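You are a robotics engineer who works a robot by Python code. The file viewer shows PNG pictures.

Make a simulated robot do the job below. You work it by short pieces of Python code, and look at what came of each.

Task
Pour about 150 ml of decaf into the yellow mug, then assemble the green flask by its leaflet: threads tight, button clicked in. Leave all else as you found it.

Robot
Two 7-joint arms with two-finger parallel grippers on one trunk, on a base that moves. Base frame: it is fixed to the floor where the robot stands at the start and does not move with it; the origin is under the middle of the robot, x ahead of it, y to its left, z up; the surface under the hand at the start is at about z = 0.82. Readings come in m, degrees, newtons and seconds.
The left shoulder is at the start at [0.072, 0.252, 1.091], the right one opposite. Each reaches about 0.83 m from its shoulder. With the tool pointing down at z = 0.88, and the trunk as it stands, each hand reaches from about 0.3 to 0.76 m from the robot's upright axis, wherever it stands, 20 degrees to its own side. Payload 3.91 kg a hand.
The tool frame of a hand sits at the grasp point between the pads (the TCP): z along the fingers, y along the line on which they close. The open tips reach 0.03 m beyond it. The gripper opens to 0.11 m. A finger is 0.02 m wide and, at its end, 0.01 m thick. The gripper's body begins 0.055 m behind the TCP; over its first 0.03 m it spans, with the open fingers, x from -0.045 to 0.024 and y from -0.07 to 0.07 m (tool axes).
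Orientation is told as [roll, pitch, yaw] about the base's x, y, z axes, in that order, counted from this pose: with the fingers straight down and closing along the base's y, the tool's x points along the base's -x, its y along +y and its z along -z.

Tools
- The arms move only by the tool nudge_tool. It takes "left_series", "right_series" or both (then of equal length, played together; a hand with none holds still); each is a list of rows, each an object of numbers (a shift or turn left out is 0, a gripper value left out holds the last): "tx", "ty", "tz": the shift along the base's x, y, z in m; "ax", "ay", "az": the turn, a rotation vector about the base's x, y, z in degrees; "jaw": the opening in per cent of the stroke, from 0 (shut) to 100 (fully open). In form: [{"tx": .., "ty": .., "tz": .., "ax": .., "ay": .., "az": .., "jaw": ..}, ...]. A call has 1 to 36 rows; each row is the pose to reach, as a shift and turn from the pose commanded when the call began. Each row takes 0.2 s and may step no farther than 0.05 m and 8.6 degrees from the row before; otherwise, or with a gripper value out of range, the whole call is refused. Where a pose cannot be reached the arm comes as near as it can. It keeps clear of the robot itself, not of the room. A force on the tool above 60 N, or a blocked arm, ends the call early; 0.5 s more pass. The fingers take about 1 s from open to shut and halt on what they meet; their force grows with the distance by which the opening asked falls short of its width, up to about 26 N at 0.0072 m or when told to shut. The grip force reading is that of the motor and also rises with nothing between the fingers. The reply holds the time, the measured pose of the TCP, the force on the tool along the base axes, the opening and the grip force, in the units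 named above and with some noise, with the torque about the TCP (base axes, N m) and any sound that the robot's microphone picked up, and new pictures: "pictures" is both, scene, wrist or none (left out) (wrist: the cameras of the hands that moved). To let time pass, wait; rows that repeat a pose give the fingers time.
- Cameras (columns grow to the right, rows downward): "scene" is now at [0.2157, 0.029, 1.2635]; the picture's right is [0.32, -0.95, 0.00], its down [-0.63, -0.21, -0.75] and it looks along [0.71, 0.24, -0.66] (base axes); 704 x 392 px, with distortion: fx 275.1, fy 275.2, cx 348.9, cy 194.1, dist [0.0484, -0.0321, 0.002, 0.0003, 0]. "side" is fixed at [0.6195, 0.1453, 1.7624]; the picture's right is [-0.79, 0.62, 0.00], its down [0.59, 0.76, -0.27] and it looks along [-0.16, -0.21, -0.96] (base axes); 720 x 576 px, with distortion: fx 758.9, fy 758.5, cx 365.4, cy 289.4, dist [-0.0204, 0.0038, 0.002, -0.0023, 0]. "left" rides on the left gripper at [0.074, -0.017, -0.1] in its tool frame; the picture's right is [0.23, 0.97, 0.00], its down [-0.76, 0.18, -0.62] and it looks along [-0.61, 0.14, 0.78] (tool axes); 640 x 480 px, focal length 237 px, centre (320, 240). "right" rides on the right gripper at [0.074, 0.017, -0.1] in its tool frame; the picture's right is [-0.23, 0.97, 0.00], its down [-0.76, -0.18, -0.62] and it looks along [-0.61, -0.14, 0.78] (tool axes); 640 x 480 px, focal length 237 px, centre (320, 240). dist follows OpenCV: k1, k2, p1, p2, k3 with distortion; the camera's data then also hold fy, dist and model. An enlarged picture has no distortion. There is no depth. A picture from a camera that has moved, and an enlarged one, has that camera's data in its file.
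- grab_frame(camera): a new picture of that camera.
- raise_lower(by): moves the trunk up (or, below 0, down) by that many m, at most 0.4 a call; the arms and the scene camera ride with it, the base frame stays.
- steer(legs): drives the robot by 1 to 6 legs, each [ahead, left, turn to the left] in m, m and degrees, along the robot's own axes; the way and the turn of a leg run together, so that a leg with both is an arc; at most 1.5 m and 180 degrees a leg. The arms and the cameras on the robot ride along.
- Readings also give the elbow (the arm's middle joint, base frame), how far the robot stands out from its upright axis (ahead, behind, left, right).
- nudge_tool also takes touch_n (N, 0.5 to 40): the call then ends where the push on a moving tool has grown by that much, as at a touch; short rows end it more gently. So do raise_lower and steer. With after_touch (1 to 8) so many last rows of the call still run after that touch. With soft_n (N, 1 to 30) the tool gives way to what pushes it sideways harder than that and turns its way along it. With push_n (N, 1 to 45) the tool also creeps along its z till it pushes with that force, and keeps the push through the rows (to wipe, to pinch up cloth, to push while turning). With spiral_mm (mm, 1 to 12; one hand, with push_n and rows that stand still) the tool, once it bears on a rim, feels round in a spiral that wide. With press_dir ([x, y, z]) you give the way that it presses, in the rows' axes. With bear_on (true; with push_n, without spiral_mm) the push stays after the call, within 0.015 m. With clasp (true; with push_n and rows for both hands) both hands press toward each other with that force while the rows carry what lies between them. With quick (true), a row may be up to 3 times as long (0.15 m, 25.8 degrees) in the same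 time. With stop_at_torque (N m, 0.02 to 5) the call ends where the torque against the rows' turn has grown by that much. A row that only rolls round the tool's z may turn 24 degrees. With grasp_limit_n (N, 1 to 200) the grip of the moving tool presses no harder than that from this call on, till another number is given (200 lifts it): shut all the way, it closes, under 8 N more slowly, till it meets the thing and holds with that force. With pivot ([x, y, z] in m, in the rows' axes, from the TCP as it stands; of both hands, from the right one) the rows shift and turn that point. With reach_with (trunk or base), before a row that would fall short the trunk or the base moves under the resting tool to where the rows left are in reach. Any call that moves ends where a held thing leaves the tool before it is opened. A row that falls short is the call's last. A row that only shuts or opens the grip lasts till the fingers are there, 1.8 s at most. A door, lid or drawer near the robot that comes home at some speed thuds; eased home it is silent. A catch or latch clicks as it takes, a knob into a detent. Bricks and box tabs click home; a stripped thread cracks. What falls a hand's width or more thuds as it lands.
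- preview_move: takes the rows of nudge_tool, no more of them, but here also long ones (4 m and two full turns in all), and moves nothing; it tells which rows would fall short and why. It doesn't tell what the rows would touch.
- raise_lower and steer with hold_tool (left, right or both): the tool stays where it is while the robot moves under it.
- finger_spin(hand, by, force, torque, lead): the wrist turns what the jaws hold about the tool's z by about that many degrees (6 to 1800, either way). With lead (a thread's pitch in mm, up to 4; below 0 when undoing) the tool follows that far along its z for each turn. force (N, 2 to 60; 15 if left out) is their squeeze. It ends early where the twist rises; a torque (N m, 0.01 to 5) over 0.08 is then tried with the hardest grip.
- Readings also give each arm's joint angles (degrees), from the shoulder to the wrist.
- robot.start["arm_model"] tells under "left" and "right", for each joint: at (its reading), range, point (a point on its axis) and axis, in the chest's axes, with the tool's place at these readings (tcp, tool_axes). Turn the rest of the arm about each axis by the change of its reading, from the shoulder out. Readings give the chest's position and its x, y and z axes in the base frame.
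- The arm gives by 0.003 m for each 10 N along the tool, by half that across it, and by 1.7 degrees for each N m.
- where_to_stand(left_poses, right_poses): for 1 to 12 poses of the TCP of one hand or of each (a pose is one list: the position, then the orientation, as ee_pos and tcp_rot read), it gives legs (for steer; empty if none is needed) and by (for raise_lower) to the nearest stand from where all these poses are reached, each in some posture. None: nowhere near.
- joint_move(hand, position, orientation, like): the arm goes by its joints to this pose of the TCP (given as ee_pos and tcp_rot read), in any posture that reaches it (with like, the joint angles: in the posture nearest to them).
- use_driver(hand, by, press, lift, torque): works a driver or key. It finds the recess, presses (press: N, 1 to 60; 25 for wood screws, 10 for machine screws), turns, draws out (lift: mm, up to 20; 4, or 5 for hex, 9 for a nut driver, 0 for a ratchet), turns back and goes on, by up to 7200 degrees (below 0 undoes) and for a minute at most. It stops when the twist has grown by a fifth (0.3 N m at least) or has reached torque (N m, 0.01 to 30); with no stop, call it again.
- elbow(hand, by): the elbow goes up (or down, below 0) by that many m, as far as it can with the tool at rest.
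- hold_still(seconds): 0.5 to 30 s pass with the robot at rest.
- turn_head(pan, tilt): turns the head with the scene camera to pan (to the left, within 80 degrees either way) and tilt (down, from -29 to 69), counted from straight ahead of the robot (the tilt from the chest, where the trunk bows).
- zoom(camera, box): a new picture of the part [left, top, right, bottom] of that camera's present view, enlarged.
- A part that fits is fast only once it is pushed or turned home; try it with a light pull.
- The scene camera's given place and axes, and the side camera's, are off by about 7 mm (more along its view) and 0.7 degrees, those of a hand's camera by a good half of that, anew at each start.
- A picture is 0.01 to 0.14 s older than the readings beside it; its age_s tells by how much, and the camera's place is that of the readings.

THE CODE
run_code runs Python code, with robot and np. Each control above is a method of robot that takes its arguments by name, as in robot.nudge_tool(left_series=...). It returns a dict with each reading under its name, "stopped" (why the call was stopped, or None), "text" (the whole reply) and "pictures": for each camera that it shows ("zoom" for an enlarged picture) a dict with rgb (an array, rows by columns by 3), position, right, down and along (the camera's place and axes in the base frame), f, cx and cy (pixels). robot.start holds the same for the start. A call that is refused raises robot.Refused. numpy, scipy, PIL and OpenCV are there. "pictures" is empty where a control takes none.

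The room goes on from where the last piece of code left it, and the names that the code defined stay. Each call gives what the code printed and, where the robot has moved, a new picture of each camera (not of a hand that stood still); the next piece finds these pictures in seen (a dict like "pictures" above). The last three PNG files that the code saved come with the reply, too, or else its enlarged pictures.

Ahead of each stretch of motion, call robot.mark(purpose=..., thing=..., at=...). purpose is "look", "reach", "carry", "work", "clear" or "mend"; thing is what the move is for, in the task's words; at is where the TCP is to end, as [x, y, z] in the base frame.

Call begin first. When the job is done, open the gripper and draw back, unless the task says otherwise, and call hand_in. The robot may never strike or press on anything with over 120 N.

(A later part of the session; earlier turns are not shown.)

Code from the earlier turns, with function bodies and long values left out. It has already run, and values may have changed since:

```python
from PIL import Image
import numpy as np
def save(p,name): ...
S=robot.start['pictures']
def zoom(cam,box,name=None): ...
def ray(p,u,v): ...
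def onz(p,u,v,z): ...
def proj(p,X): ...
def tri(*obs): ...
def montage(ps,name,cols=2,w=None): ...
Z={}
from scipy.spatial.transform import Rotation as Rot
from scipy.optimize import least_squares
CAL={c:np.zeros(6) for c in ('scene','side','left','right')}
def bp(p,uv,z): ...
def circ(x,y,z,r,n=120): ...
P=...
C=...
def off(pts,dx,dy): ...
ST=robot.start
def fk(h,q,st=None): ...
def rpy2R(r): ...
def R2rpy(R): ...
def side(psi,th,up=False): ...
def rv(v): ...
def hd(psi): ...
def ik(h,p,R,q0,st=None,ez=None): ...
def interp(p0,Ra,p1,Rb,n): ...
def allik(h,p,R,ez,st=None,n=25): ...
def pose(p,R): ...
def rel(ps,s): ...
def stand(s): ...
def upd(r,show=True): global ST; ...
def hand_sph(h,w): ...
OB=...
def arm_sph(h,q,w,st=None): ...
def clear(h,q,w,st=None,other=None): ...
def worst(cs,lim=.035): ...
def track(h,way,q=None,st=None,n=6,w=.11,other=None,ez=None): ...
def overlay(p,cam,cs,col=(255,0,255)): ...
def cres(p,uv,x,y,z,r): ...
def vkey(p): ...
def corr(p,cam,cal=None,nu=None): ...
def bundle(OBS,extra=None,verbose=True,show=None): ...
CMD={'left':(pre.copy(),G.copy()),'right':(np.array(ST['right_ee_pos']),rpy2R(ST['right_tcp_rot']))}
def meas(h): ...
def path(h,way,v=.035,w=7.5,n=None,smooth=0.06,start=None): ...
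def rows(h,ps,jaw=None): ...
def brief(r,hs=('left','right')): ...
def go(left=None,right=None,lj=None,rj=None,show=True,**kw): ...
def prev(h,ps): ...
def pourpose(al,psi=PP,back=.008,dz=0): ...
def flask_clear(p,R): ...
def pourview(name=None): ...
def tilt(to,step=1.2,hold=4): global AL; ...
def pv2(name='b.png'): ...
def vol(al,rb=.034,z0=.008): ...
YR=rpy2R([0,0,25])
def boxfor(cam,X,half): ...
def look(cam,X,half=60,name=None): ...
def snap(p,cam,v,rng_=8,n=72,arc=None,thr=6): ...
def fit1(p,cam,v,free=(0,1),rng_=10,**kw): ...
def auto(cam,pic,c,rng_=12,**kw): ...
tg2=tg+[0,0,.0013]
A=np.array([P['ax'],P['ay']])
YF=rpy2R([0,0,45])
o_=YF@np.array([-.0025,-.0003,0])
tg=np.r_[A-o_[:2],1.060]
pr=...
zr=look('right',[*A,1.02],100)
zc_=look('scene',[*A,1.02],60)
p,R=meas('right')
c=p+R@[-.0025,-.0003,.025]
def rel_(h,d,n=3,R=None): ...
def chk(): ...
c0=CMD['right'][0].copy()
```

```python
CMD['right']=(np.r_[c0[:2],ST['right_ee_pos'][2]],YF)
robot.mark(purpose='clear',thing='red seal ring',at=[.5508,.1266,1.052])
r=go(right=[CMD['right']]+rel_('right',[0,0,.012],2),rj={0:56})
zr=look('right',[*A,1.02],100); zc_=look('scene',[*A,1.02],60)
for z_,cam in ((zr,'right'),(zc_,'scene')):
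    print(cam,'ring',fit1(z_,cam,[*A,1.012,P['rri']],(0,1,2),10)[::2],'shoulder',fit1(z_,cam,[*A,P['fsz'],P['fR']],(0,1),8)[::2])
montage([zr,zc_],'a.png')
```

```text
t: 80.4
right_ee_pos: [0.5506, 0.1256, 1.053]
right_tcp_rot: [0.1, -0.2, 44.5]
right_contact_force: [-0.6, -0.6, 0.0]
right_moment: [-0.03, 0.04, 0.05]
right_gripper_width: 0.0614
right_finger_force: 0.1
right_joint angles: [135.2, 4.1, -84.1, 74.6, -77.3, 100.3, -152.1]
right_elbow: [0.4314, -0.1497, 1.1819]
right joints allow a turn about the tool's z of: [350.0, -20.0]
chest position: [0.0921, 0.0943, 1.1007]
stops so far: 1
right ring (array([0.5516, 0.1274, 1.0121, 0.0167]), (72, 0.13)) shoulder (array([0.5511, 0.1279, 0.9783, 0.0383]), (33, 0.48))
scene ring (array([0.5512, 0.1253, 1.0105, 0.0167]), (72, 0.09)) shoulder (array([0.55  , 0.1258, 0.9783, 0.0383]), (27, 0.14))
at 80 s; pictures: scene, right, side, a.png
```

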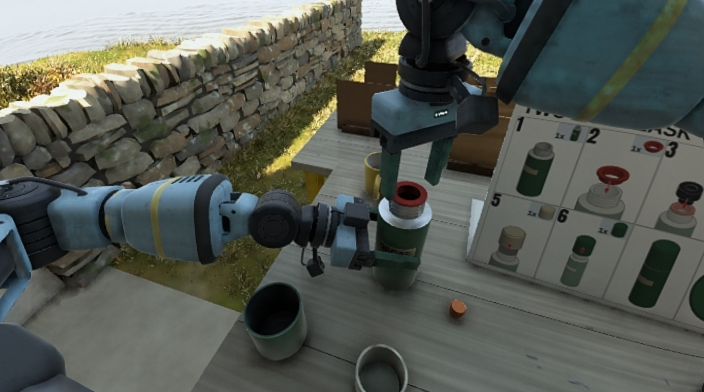

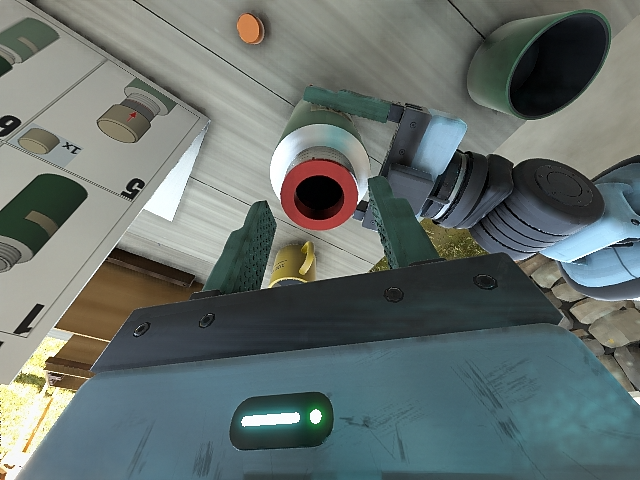

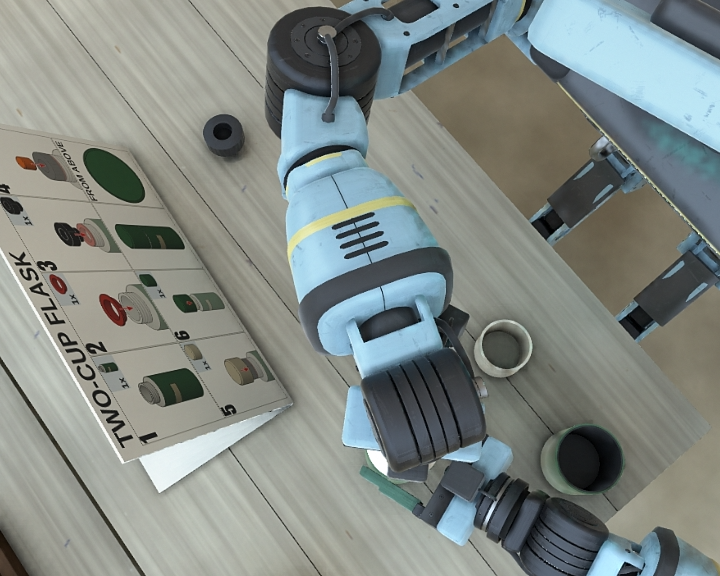

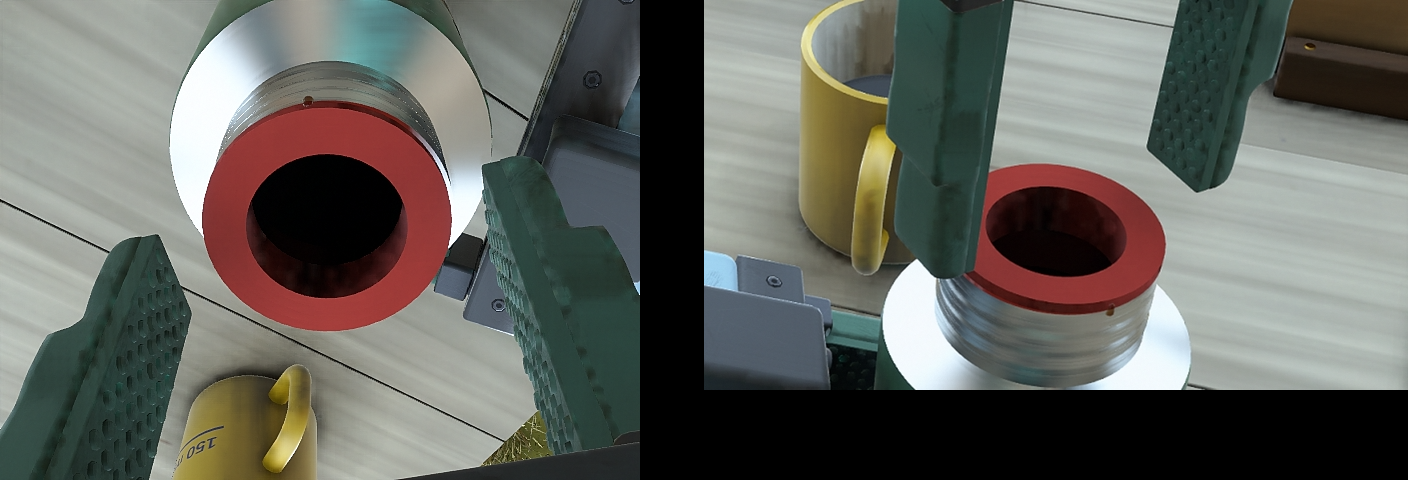

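```python
robot.mark(purpose='work',thing='red seal ring',at=[.5518,.1276,1.041])
c0=CMD['right'][0]+[.001,.001,0]
ps=[(c0,YF)]+[(c0-[0,0,d],YF) for d in (0.001,.002,.003,.005,.007,.009,.011,.013,.015)]
r=go(right=[CMD['right']]+ps,rj={0:29},touch_n=14)
zc_=look('scene',[*A,1.02],60,'a.png'); print(fit1(zc_,'scene',[*A,1.011,P['rri']],(0,1,2),6)[::2])
```

```text
t: 83.6
right_ee_pos: [0.5512, 0.1261, 1.0434]
right_tcp_rot: [0.0, -0.4, 44.6]
right_contact_force: [1.3, -0.8, 12.3]
right_moment: [-0.03, -0.01, -0.01]
right_gripper_width: 0.0315
right_finger_force: 0.1
right_joint angles: [134.3, 4.3, -84.5, 75.2, -78.2, 99.4, -151.9]
right_elbow: [0.4331, -0.1516, 1.1746]
right joints allow a turn about the tool's z of: [350.0, -20.0]
chest position: [0.0918, 0.095, 1.1021]
stops so far: 1
(array([0.5515, 0.1252, 1.0102, 0.0167]), (41, 0.3))
at 84 s; pictures: scene, right, side, a.png
```

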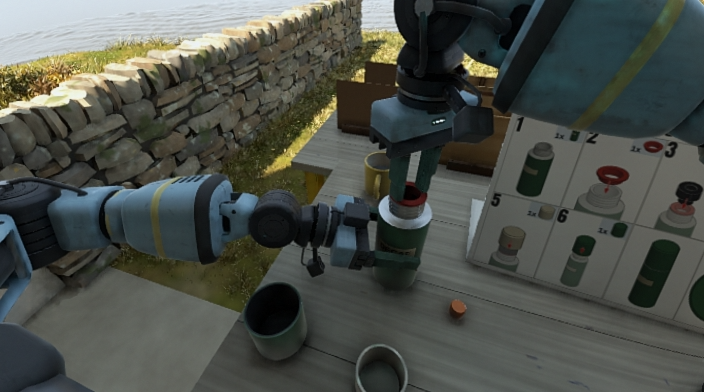

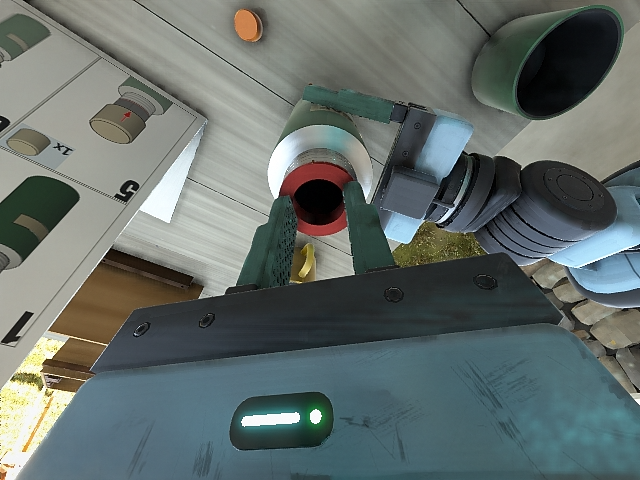

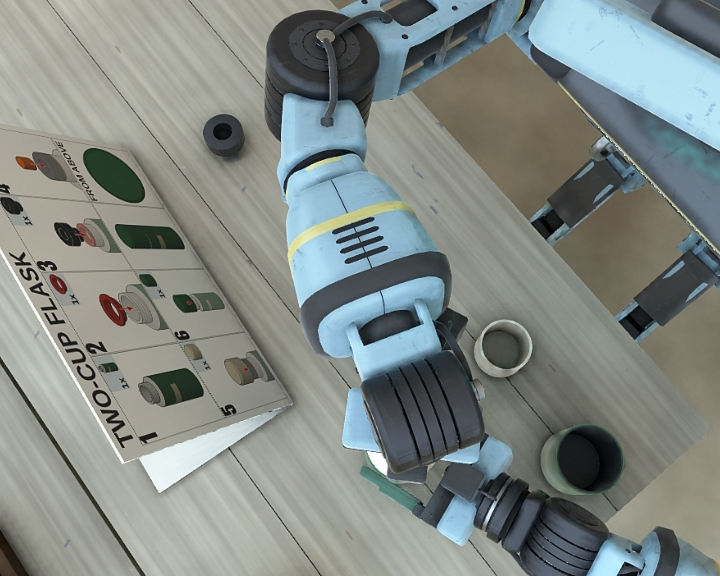

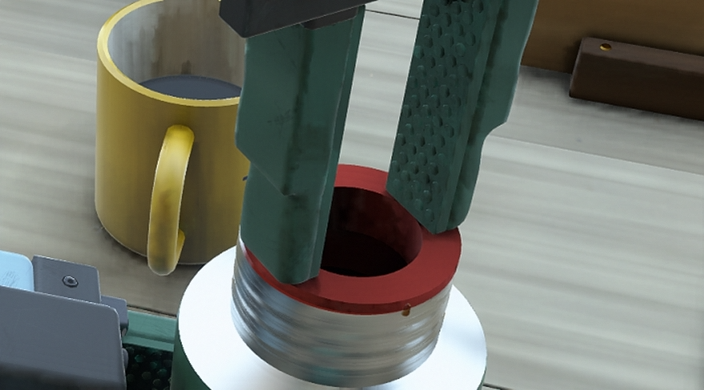

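```python
del OB['ring']; OB['flask'][:2]=A; OB['neck'][:2]=A
YS=rpy2R([0,0,5]); sp=np.array([P['sx'],P['sy'],0])
way=[(CMD['right'][0]+[-.002,-.003,.04],YF),([.48,-.06,1.06],rpy2R([0,0,28])),(sp+[-.005,.03,.95],YS),(sp+[0,0,.905],YS)]
track('right',way,w=.07,other=(ST['left_joint angles'],.078))
pr=path('right',way,v=.04,smooth=.04); print(len(pr),prev('right',pr))
robot.mark(purpose='reach',thing='black stopper',at=[float(sp[0]),float(sp[1]),.874])
r=go(right=pr,rj={3:62})
Z['stop_r4']=look('right',sp+[0,0,.86],90)
v=fit1(Z['stop_r4'],'right',[P[k] for k in C['so']],(0,1),10); print(v[::2], fit1(Z['stop_r4'],'right',v[0],(0,1,2),4)[::2])
Image.fromarray(overlay(Z['stop_r4'],'right',['so','si'])).save('a.png')
Z['A_sd2']=look('side',[*A,1.0],60,'b.png'); print('ring',fit1(Z['A_sd2'],'side',[*A,1.0115,P['rri']],(0,1,3))[::2],fit1(Z['A_sd2'],'side',[*A,P['fsz'],P['fR']],(0,1))[::2])
```

```text
[0.55  0.125 1.076] [ 137.    4.  -83.   73.  -76.  103. -153.] err 0.0 elb [ 0.43 -0.15  1.19] {'flask': (0.033, 'finger'), 'neck': (0.014, 'finger')}
[ 0.48 -0.06  1.06] [ 136.   38.  -81.  110.  -71.  103. -133.] err 0.0 elb [ 0.38 -0.34  1.17] {'neck': (0.034, 'finger')}
[ 0.471 -0.305  0.95 ] [ 126.   77.  -88.  115.  -85.   96. -146.] err 0.0 elb [ 0.21 -0.47  1.1 ] {}
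[ 0.476 -0.335  0.905] [ 122.   79.  -91.  112.  -90.   90. -152.] err 0.0 elb [ 0.2  -0.48  1.09] {'stopper': (0.018, 'finger')}
16 every row is in reach
t: 87.2
right_ee_pos: [0.4725, -0.335, 0.9036]
right_tcp_rot: [0.2, 0.2, 4.9]
right_contact_force: [0.7, 0.2, -0.9]
right_moment: [0.02, 0.0, -0.03]
right_gripper_width: 0.0687
right_finger_force: 0.0
right_joint angles: [119.9, 79.3, -88.8, 112.4, -89.5, 90.7, -151.7]
right_elbow: [0.1991, -0.4796, 1.0884]
right joints allow a turn about the tool's z of: [320.0, -20.0]
chest position: [0.0927, 0.0946, 1.1023]
stops so far: 1
(array([ 0.4747, -0.3342,  0.8598,  0.0258]), (68, 0.19)) (array([ 0.475 , -0.3342,  0.8592,  0.0258]), (68, 0.17))
ring (array([0.551 , 0.1258, 1.0115, 0.016 ]), (50, 0.59)) (array([0.5496, 0.1261, 0.9783, 0.0383]), (70, 0.46))
at 87 s; pictures: scene, right, side, a.png, b.png
```

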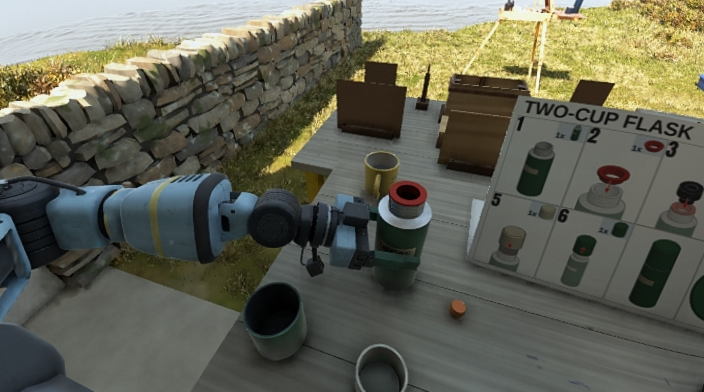

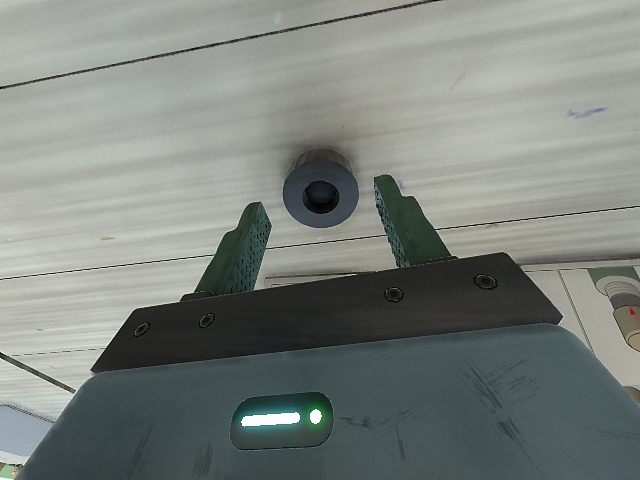

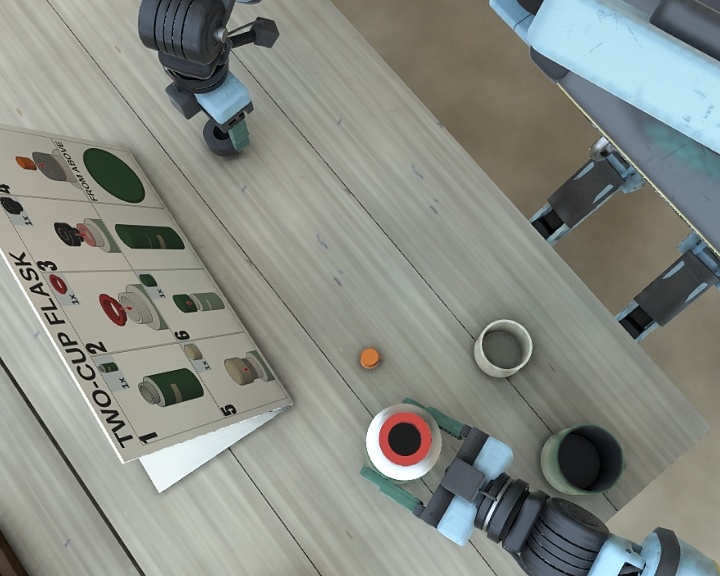

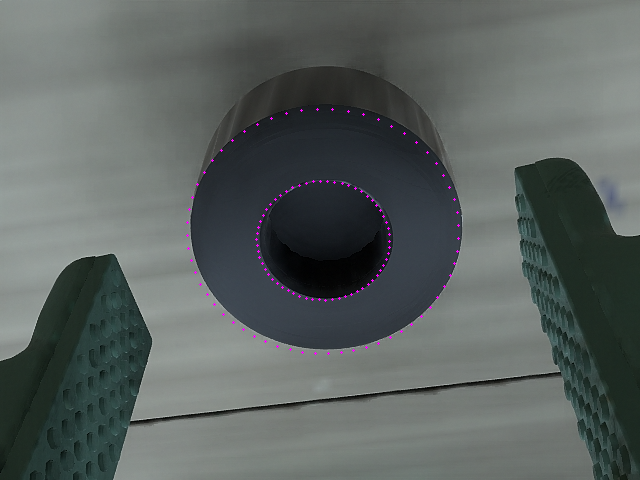

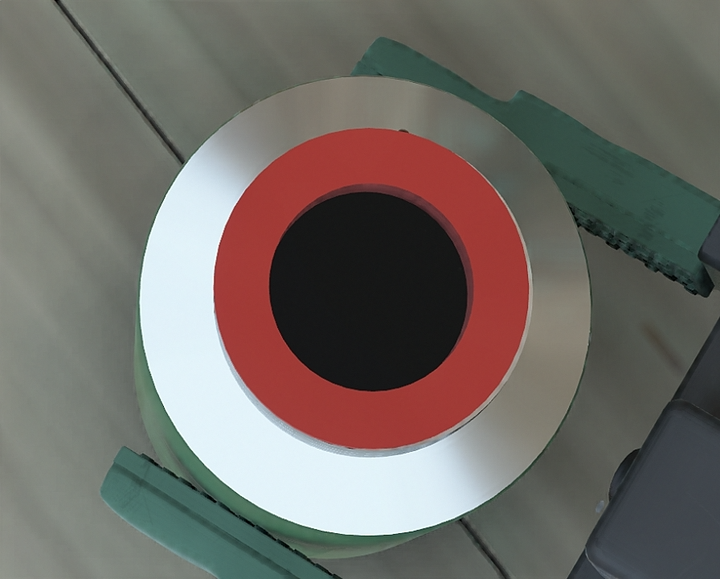

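```python
def camR(p): 
    U,_,Vt=np.linalg.svd(np.stack([p['right'],p['down'],p['along']],1)); return U@Vt
RCT={h:rpy2R(robot.start[h+'_tcp_rot']).T@camR(S[h]) for h in ('left','right')}
print(RCT['right'])
def toolcam(p,h,t):
    q=dict(p); B=RCT[h]@Rot.from_rotvec(CAL[h][3:]).as_matrix(); q['right'],q['down'],q['along']=B.T; q['position']=np.array(t); return q
FO=[('stop_r4',.0685,[(1,-1,115,254),(-1,-1,152,341),(1,1,515,167)]),('ring_r2',.068,[(1,-1,119,303),(-1,-1,157,391),(1,1,517,217)]),('ring_r3',.068,[(1,-1,133,200),(-1,-1,167,278),(1,1,491,122)])]
def f(x): return np.concatenate([proj(toolcam(Z[k],'right',x[:3]),[a*x[3],b*(w/2+x[4]),.03])[0]-[u,v] for k,w,L in FO for a,b,u,v in L]+[[x[4]/.0001]])
s=least_squares(f,[.074,.017,-.1,.01,0],x_scale=1e-3); print(s.x,np.round(s.fun,1))
print('nominal+cal',np.array([.074,.017,-.1])+RCT['right']@CAL['right'][:3])
p,R=meas('right'); print('picture in tool',R.T@(Z['stop_r4']['position']-p),R.T@(corr(Z['stop_r4'],'right')['position']-p))
```

```text
[[-0.229  -0.762  -0.6057]
 [ 0.9734 -0.18   -0.1416]
 [-0.0011 -0.6221  0.783 ]]
[ 0.0703  0.0177 -0.098   0.0094  0.    ] [-0.9 -0.5  0.5  0.   0.2  0.6 -0.1 -0.   0.3 -0.4  0.1  0.7 -0.4 -0.9
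  0.2 -0.1  0.   0.3  0. ]
nominal+cal [ 0.0733  0.0181 -0.0993]
picture in tool [ 0.0729  0.0172 -0.1006] [ 0.0721  0.0183 -0.0999]
at 87 s; pictures: none, as the robot has not moved
```

```python
TC={'right':np.array([.072,.018,-.1002])}
def intool(pic,X,h='right'):
    q=corr(pic,h); c=camR(q).T@(np.array(X[:3])-q['position']); return TC[h]+RCT[h]@Rot.from_rotvec(CAL[h][3:]).as_matrix()@c
ps=path('right',[(CMD['right'][0]+[.0018,.0006,-.0295],YS)],v=.014)
r=go(right=ps)
zz=look('right',sp+[0,0,.86],100); v=fit1(zz,'right',[P[k] for k in C['so']],(0,1,2),10); o_=intool(zz,v[0]); print(v[::2],o_)
d=-0*o_; d[:2]=(YS@o_)[:2]
if np.linalg.norm(d)<.0006: d*=0
assert np.linalg.norm(d)<.004
r=go(right=[(CMD['right'][0]+d,YS)]*2,rj={1:0},grasp_limit_n=200)
zz=look('right',sp+[0,0,.86],100,'a.png'); v=fit1(zz,'right',[P[k] for k in C['so']],(0,1,2),10); OS=intool(zz,v[0]); print(v[::2],OS,CMD['right'][0])
```

```text
t: 88.3
right_ee_pos: [0.4757, -0.3354, 0.8765]
right_tcp_rot: [0.2, 0.1, 4.9]
right_contact_force: [0.1, 0.3, -0.3]
right_moment: [0.0, -0.04, 0.03]
right_gripper_width: 0.0687
right_finger_force: 0.0
right_joint angles: [116.6, 78.8, -90.0, 111.9, -91.9, 86.8, -151.6]
right_elbow: [0.2005, -0.4789, 1.0862]
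right joints allow a turn about the tool's z of: [320.0, -20.0]
chest position: [0.0928, 0.0947, 1.1023]
stops so far: 1
(array([ 0.4762, -0.3344,  0.8595,  0.0258]), (68, 0.21)) [ 0.0001 -0.0003  0.016 ]
t: 89.4
right_ee_pos: [0.4755, -0.3354, 0.8764]
right_tcp_rot: [0.2, 0.1, 4.9]
right_contact_force: [0.0, -0.5, -0.6]
right_mean force: [-0.02, -0.08, 0.0]
right_moment: [0.03, -0.04, 0.01]
right_gripper_width: 0.0509
right_finger_force: 25.5
right_joint angles: [116.6, 78.8, -90.0, 111.9, -91.9, 86.8, -151.6]
right_elbow: [0.2005, -0.4789, 1.0862]
right joints allow a turn about the tool's z of: [320.0, -20.0]
chest position: [0.0927, 0.0947, 1.1023]
stops so far: 1
(array([ 0.4764, -0.3341,  0.8596,  0.0258]), (62, 0.32)) [-0.0003 -0.0002  0.0158] [ 0.4773 -0.3342  0.8755]
at 89 s; pictures: scene, right, side, a.png
```

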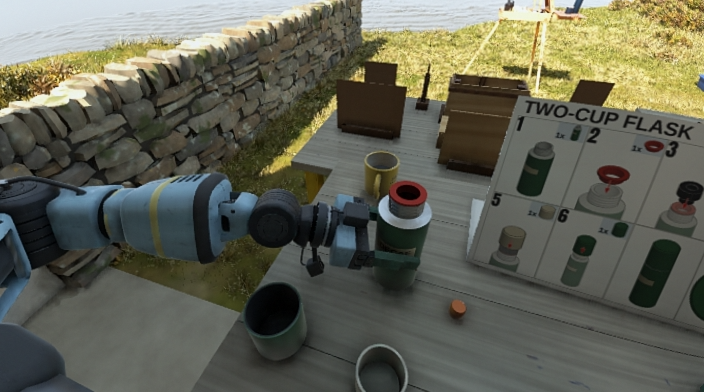

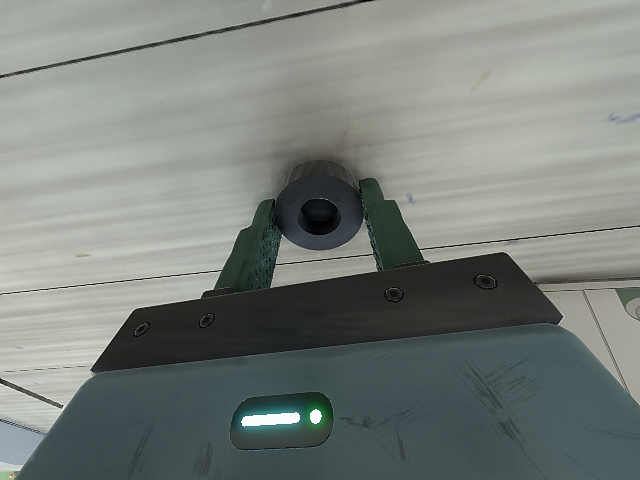

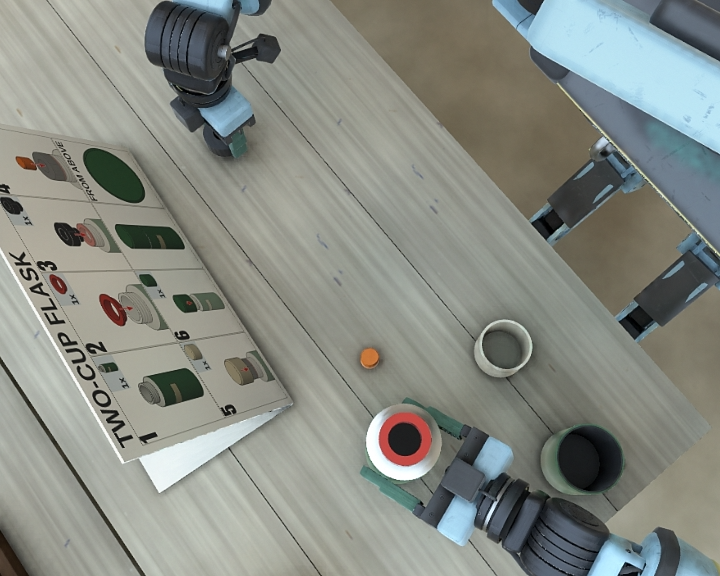

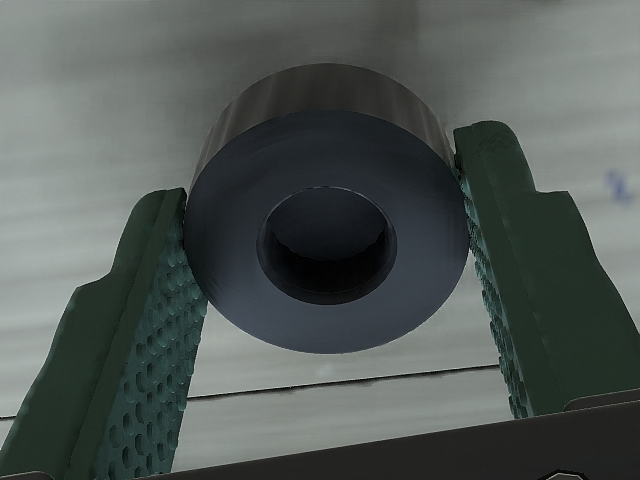

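```python
tg=np.array([.553,.1282,1.079])
way=[(CMD['right'][0]+[-.002,.008,.06],YS),([.48,-.06,1.085],rpy2R([0,0,28])),(tg+[-.005,-.01,.022],YF),(tg,YF)]
pr=path('right',way,v=.036,smooth=.035); pr=pr[:-1]+[(tg+[0,0,.003],YF),(tg,YF)]; print(len(pr),prev('right',pr))
robot.mark(purpose='carry',thing='black stopper',at=[.552,.128,1.055])
r=go(right=pr)
def chk2(o,rad,name='a.png'):
    zr=look('right',[*A,1.03],105); zc_=look('scene',[*A,1.025],70); p,R=meas('right'); c=p+R@o
    for z_,cam,d in ((zr,'right',0),(zc_,'scene',np.array([-.0015,-.002,-.001]))):
        print(cam,'part',fit1(z_,cam,[*(c+d),rad],(0,1,2),8)[::2],'shoulder',fit1(z_,cam,[*A,P['fsz'],P['fR']],(0,1),8)[::2])
    montage([zr,zc_],name); return zr,zc_
zr,zc_=chk2(OS,P['sro'])
```

```text
19 every row is in reach
t: 93.7
right_ee_pos: [0.5537, 0.1277, 1.0782]
right_tcp_rot: [0.1, 0.1, 44.7]
right_contact_force: [0.0, 0.5, -0.5]
right_moment: [0.03, 0.01, 0.0]
right_gripper_width: 0.0509
right_finger_force: 25.6
right_joint angles: [139.3, 2.9, -85.5, 70.8, -73.5, 101.2, -154.3]
right_elbow: [0.4233, -0.1434, 1.2027]
right joints allow a turn about the tool's z of: [350.0, -20.0]
chest position: [0.0927, 0.0945, 1.1028]
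stops so far: 1
right part (array([0.5533, 0.1275, 1.0617, 0.0258]), (53, 0.38)) shoulder (array([0.5521, 0.1277, 0.9783, 0.0383]), (48, 0.24))
scene part (array([0.5504, 0.1254, 1.062 , 0.0258]), (45, 0.26)) shoulder (array([0.5501, 0.1259, 0.9783, 0.0383]), (37, 0.4))
at 94 s; pictures: scene, right, side, a.png
```

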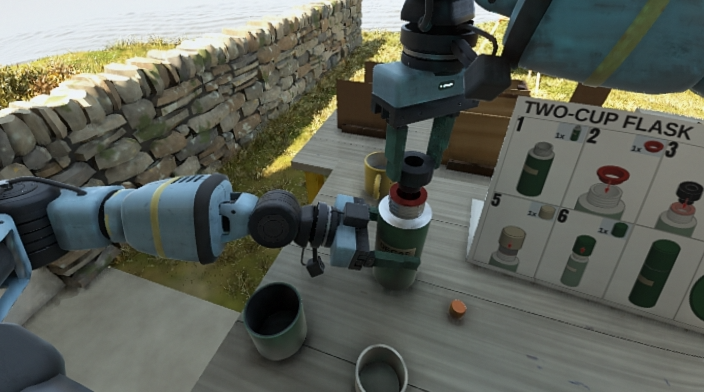

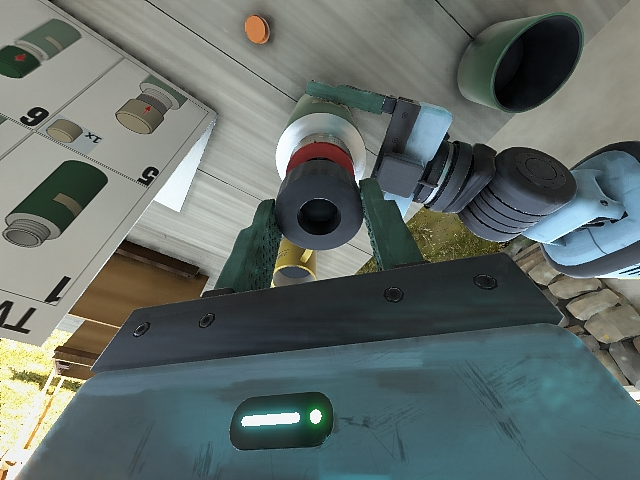

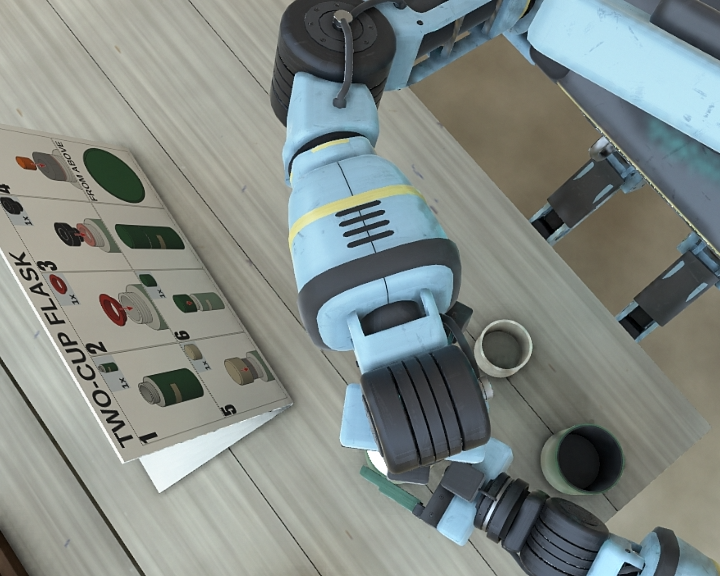

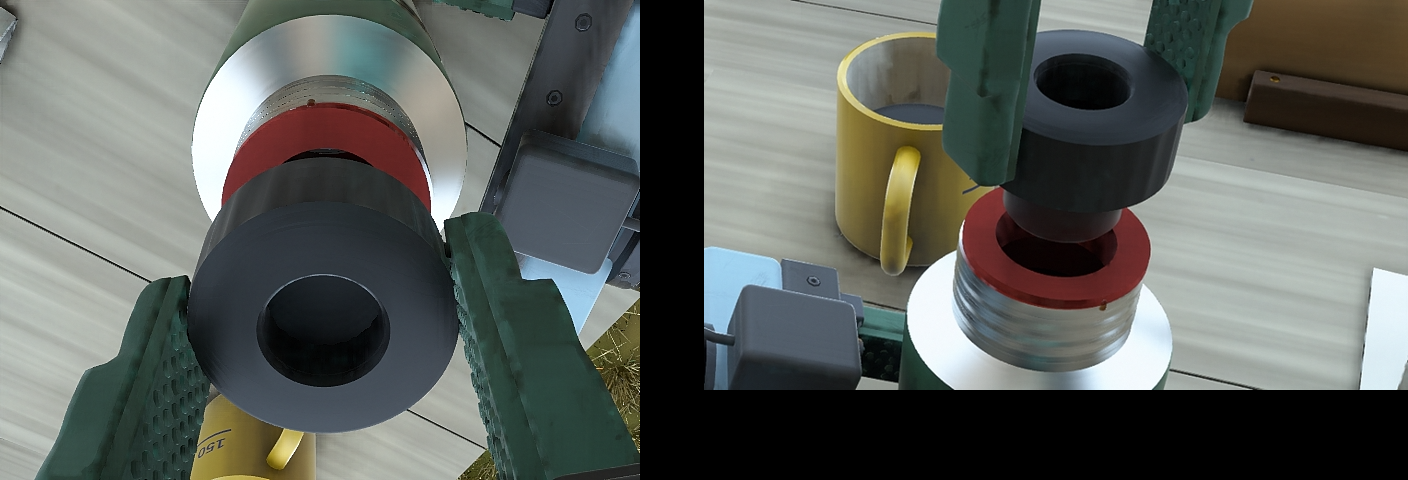

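```python
c0=CMD['right'][0]+[-.0005,.0003,0]
robot.mark(purpose='work',thing='black stopper',at=[.5525,.1285,1.05])
r=go(right=[(c0-[0,0,d],YF) for d in np.linspace(.003,.031,11)],touch_n=6,show=('left','right'))
zr,zc_=chk2(OS,P['sro'])
```

```text
t: 96.4
left_ee_pos: [0.5491, 0.136, 0.9159]
left_tcp_rot: [0.3, -74.2, -70.5]
left_contact_force: [-1.4, 0.1, -4.4]
left_moment: [0.02, -0.06, -0.01]
left_gripper_width: 0.0777
left_finger_force: 26.1
left_joint angles: [101.8, 48.3, -89.3, 114.0, 94.5, -9.6, -22.1]
left_elbow: [0.342, 0.5762, 1.0147]
right_ee_pos: [0.5519, 0.1287, 1.0541]
right_tcp_rot: [0.2, 0.1, 44.7]
right_contact_force: [-1.2, -0.1, 0.5]
right_moment: [-0.02, 0.04, 0.01]
right_gripper_width: 0.0509
right_finger_force: 25.8
right_joint angles: [137.1, 3.7, -86.4, 73.4, -75.0, 99.2, -153.1]
right_elbow: [0.4302, -0.1509, 1.1925]
right joints allow a turn about the tool's z of: [350.0, -20.0]
chest position: [0.0928, 0.0946, 1.1027]
stops so far: 1
stopped in row 11 (right hand): the force on the tool changed by as much as was asked; the commanded pose now lies on the row's line, as far along as the tool got
right part (array([0.5513, 0.1284, 1.0394, 0.0258]), (52, 0.32)) shoulder (array([0.5514, 0.1284, 0.9783, 0.0383]), (31, 0.41))
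scene part (array([0.551 , 0.1262, 1.0377, 0.0258]), (42, 0.29)) shoulder (array([0.5506, 0.1262, 0.9783, 0.0383]), (35, 0.15))
at 96 s; pictures: scene, right, side, a.png
```

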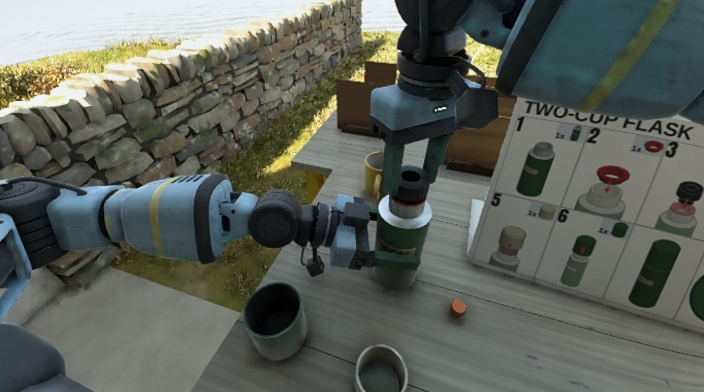

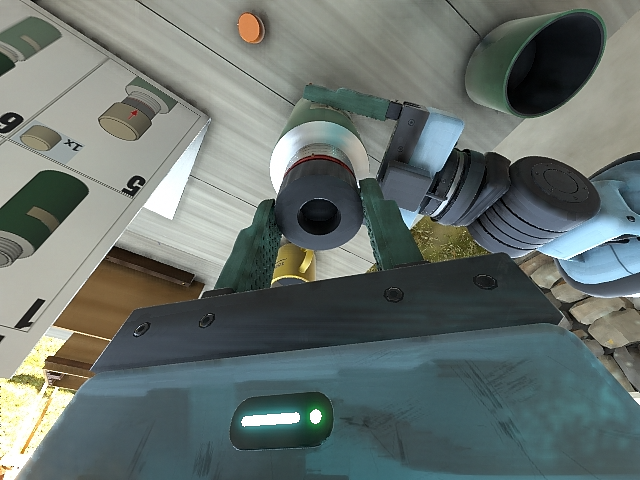

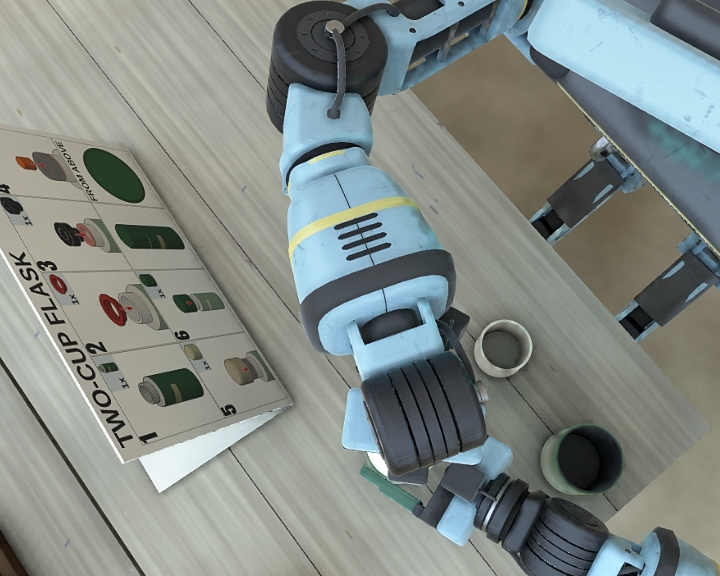

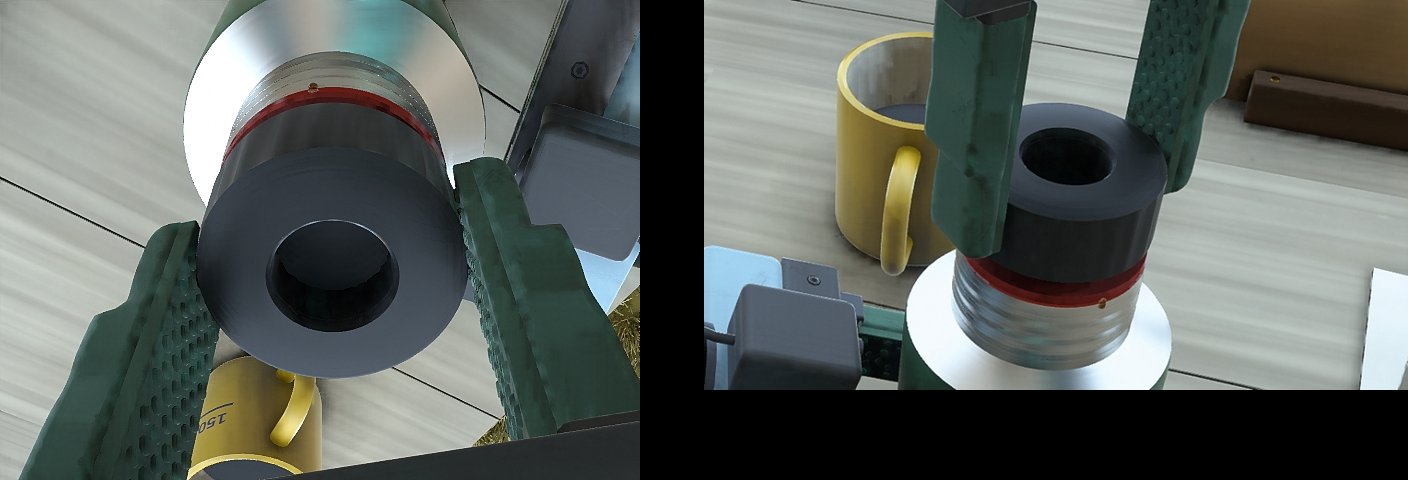

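```python
CMD['right']=(np.r_[c0[:2],ST['right_ee_pos'][2]],YF)
def turn(deg,step=20,dz=0,**kw):
    p,R=CMD['right']; n=int(np.ceil(abs(deg)/step)); 
    return go(right=[(p+[0,0,dz*k/n],rv([0,0,deg*k/n])@R) for k in range(1,n+1)],**kw)
print(robot.preview_move(right_series=[dict(az=-20*k) for k in range(1,16)])['text'])
r=upd(robot.nudge_tool(right_series=[dict(az=-a) for a in [8,20]+list(range(38,291,18))],push_n=5,stop_at_torque=0.5),False); brief(r); CMD['right']=meas('right')
zr,zc_=chk2(OS,P['sro'])
```

```text
every row is in reach
t: 100.4
left_ee_pos: [0.5492, 0.136, 0.9172]
left_tcp_rot: [0.4, -74.1, -70.7]
left_contact_force: [-1.4, 1.6, -5.7]
left_moment: [0.05, -0.08, -0.02]
left_gripper_width: 0.0777
left_finger_force: 26.3
left_joint angles: [101.7, 48.3, -89.2, 114.0, 94.6, -9.7, -22.3]
left_elbow: [0.3403, 0.5766, 1.0133]
right_ee_pos: [0.5531, 0.129, 1.0517]
right_tcp_rot: [0.2, 0.1, 114.7]
right_contact_force: [0.1, -0.9, 3.9]
right_moment: [-0.02, 0.07, 0.08]
right_gripper_width: 0.0509
right_finger_force: 26.4
right_joint angles: [153.1, 1.1, -111.0, 73.4, -52.6, 83.1, 129.0]
right_elbow: [0.3968, -0.1357, 1.2617]
right joints allow a turn about the tool's z of: [60.0, -310.0]
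chest position: [0.0928, 0.0947, 1.1028]
stops so far: 1
right part (array([0.5522, 0.1282, 1.0341, 0.0258]), (59, 0.41)) shoulder (array([0.552 , 0.128 , 0.9783, 0.0383]), (28, 0.44))
scene part (array([0.5508, 0.1266, 1.0345, 0.0258]), (31, 0.42)) shoulder (array([0.5505, 0.1264, 0.9783, 0.0383]), (35, 0.15))
at 100 s; pictures: scene, right, side, a.png
```

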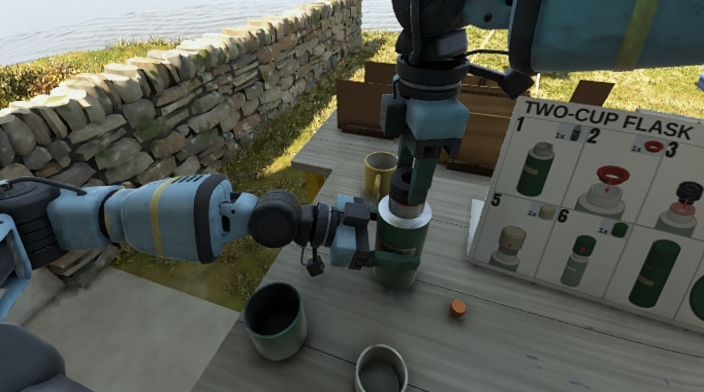

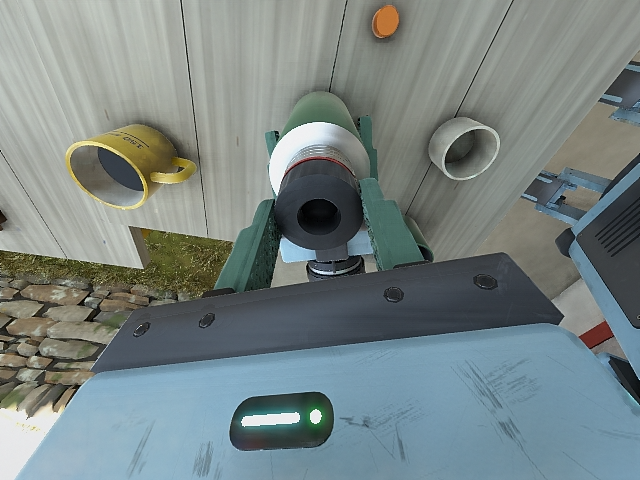

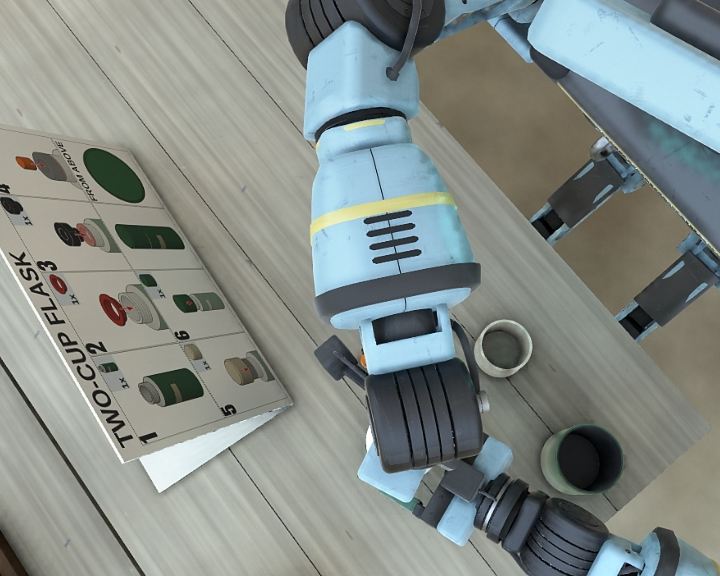

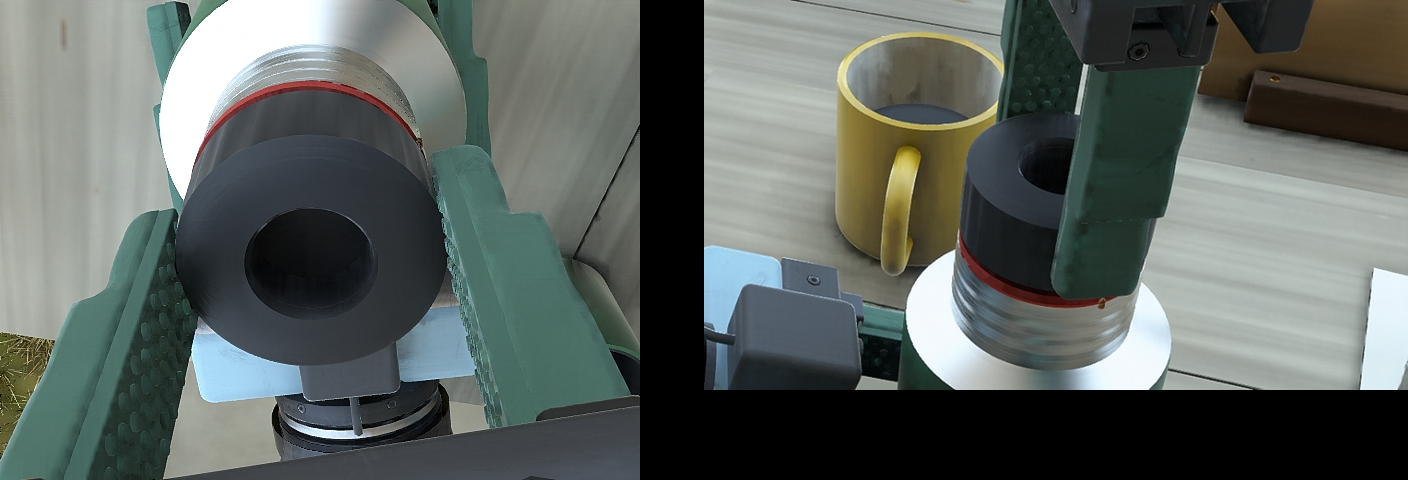

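```python
zm=look('right',[P['mx'],P['my'],.88],80,'b.png')
r=upd(robot.finger_spin(hand='right',by=400,lead=4,torque=0.8,force=20),False); brief(r); CMD['right']=meas('right')
zr,zc_=chk2(OS,P['sro'])
```

```text
t: 124.3
left_ee_pos: [0.5502, 0.1356, 0.9173]
left_tcp_rot: [-0.3, -74.0, -70.0]
left_contact_force: [-1.4, -1.2, 1.8]
left_mean force: [-2.03, -2.42, 0.72]
left_moment: [0.03, 0.11, -0.01]
left_gripper_width: 0.0772
left_finger_force: 24.1
left_joint angles: [101.9, 48.3, -89.3, 114.0, 94.6, -9.8, -21.8]
left_elbow: [0.3404, 0.5782, 1.012]
right_ee_pos: [0.5501, 0.1302, 1.0507]
right_tcp_rot: [-0.3, -0.3, -88.9]
right_contact_force: [0.4, -0.1, -0.2]
right_mean force: [0.39, 0.37, -0.49]
right_moment: [0.02, 0.02, -0.01]
right_gripper_width: 0.0651
right_finger_force: 0.1
right_joint angles: [135.5, 3.4, -84.8, 73.9, -76.8, 100.3, -18.8]
right_elbow: [0.4303, -0.1515, 1.1792]
chest position: [0.0924, 0.0944, 1.1028]
stops so far: 1
fingers rolled: 260.0
strokes: 5
stopped: the twist at the wrist rose to the torque asked for
right part (array([0.5506, 0.1318, 1.0323, 0.0258]), (62, 0.22)) shoulder (array([0.5505, 0.1312, 0.9783, 0.0383]), (26, 0.45))
scene part (array([0.5488, 0.1284, 1.0328, 0.0258]), (41, 0.43)) shoulder (array([0.5498, 0.1282, 0.9783, 0.0383]), (34, 0.3))
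at 124 s; pictures: scene, right, side, b.png, a.png
```

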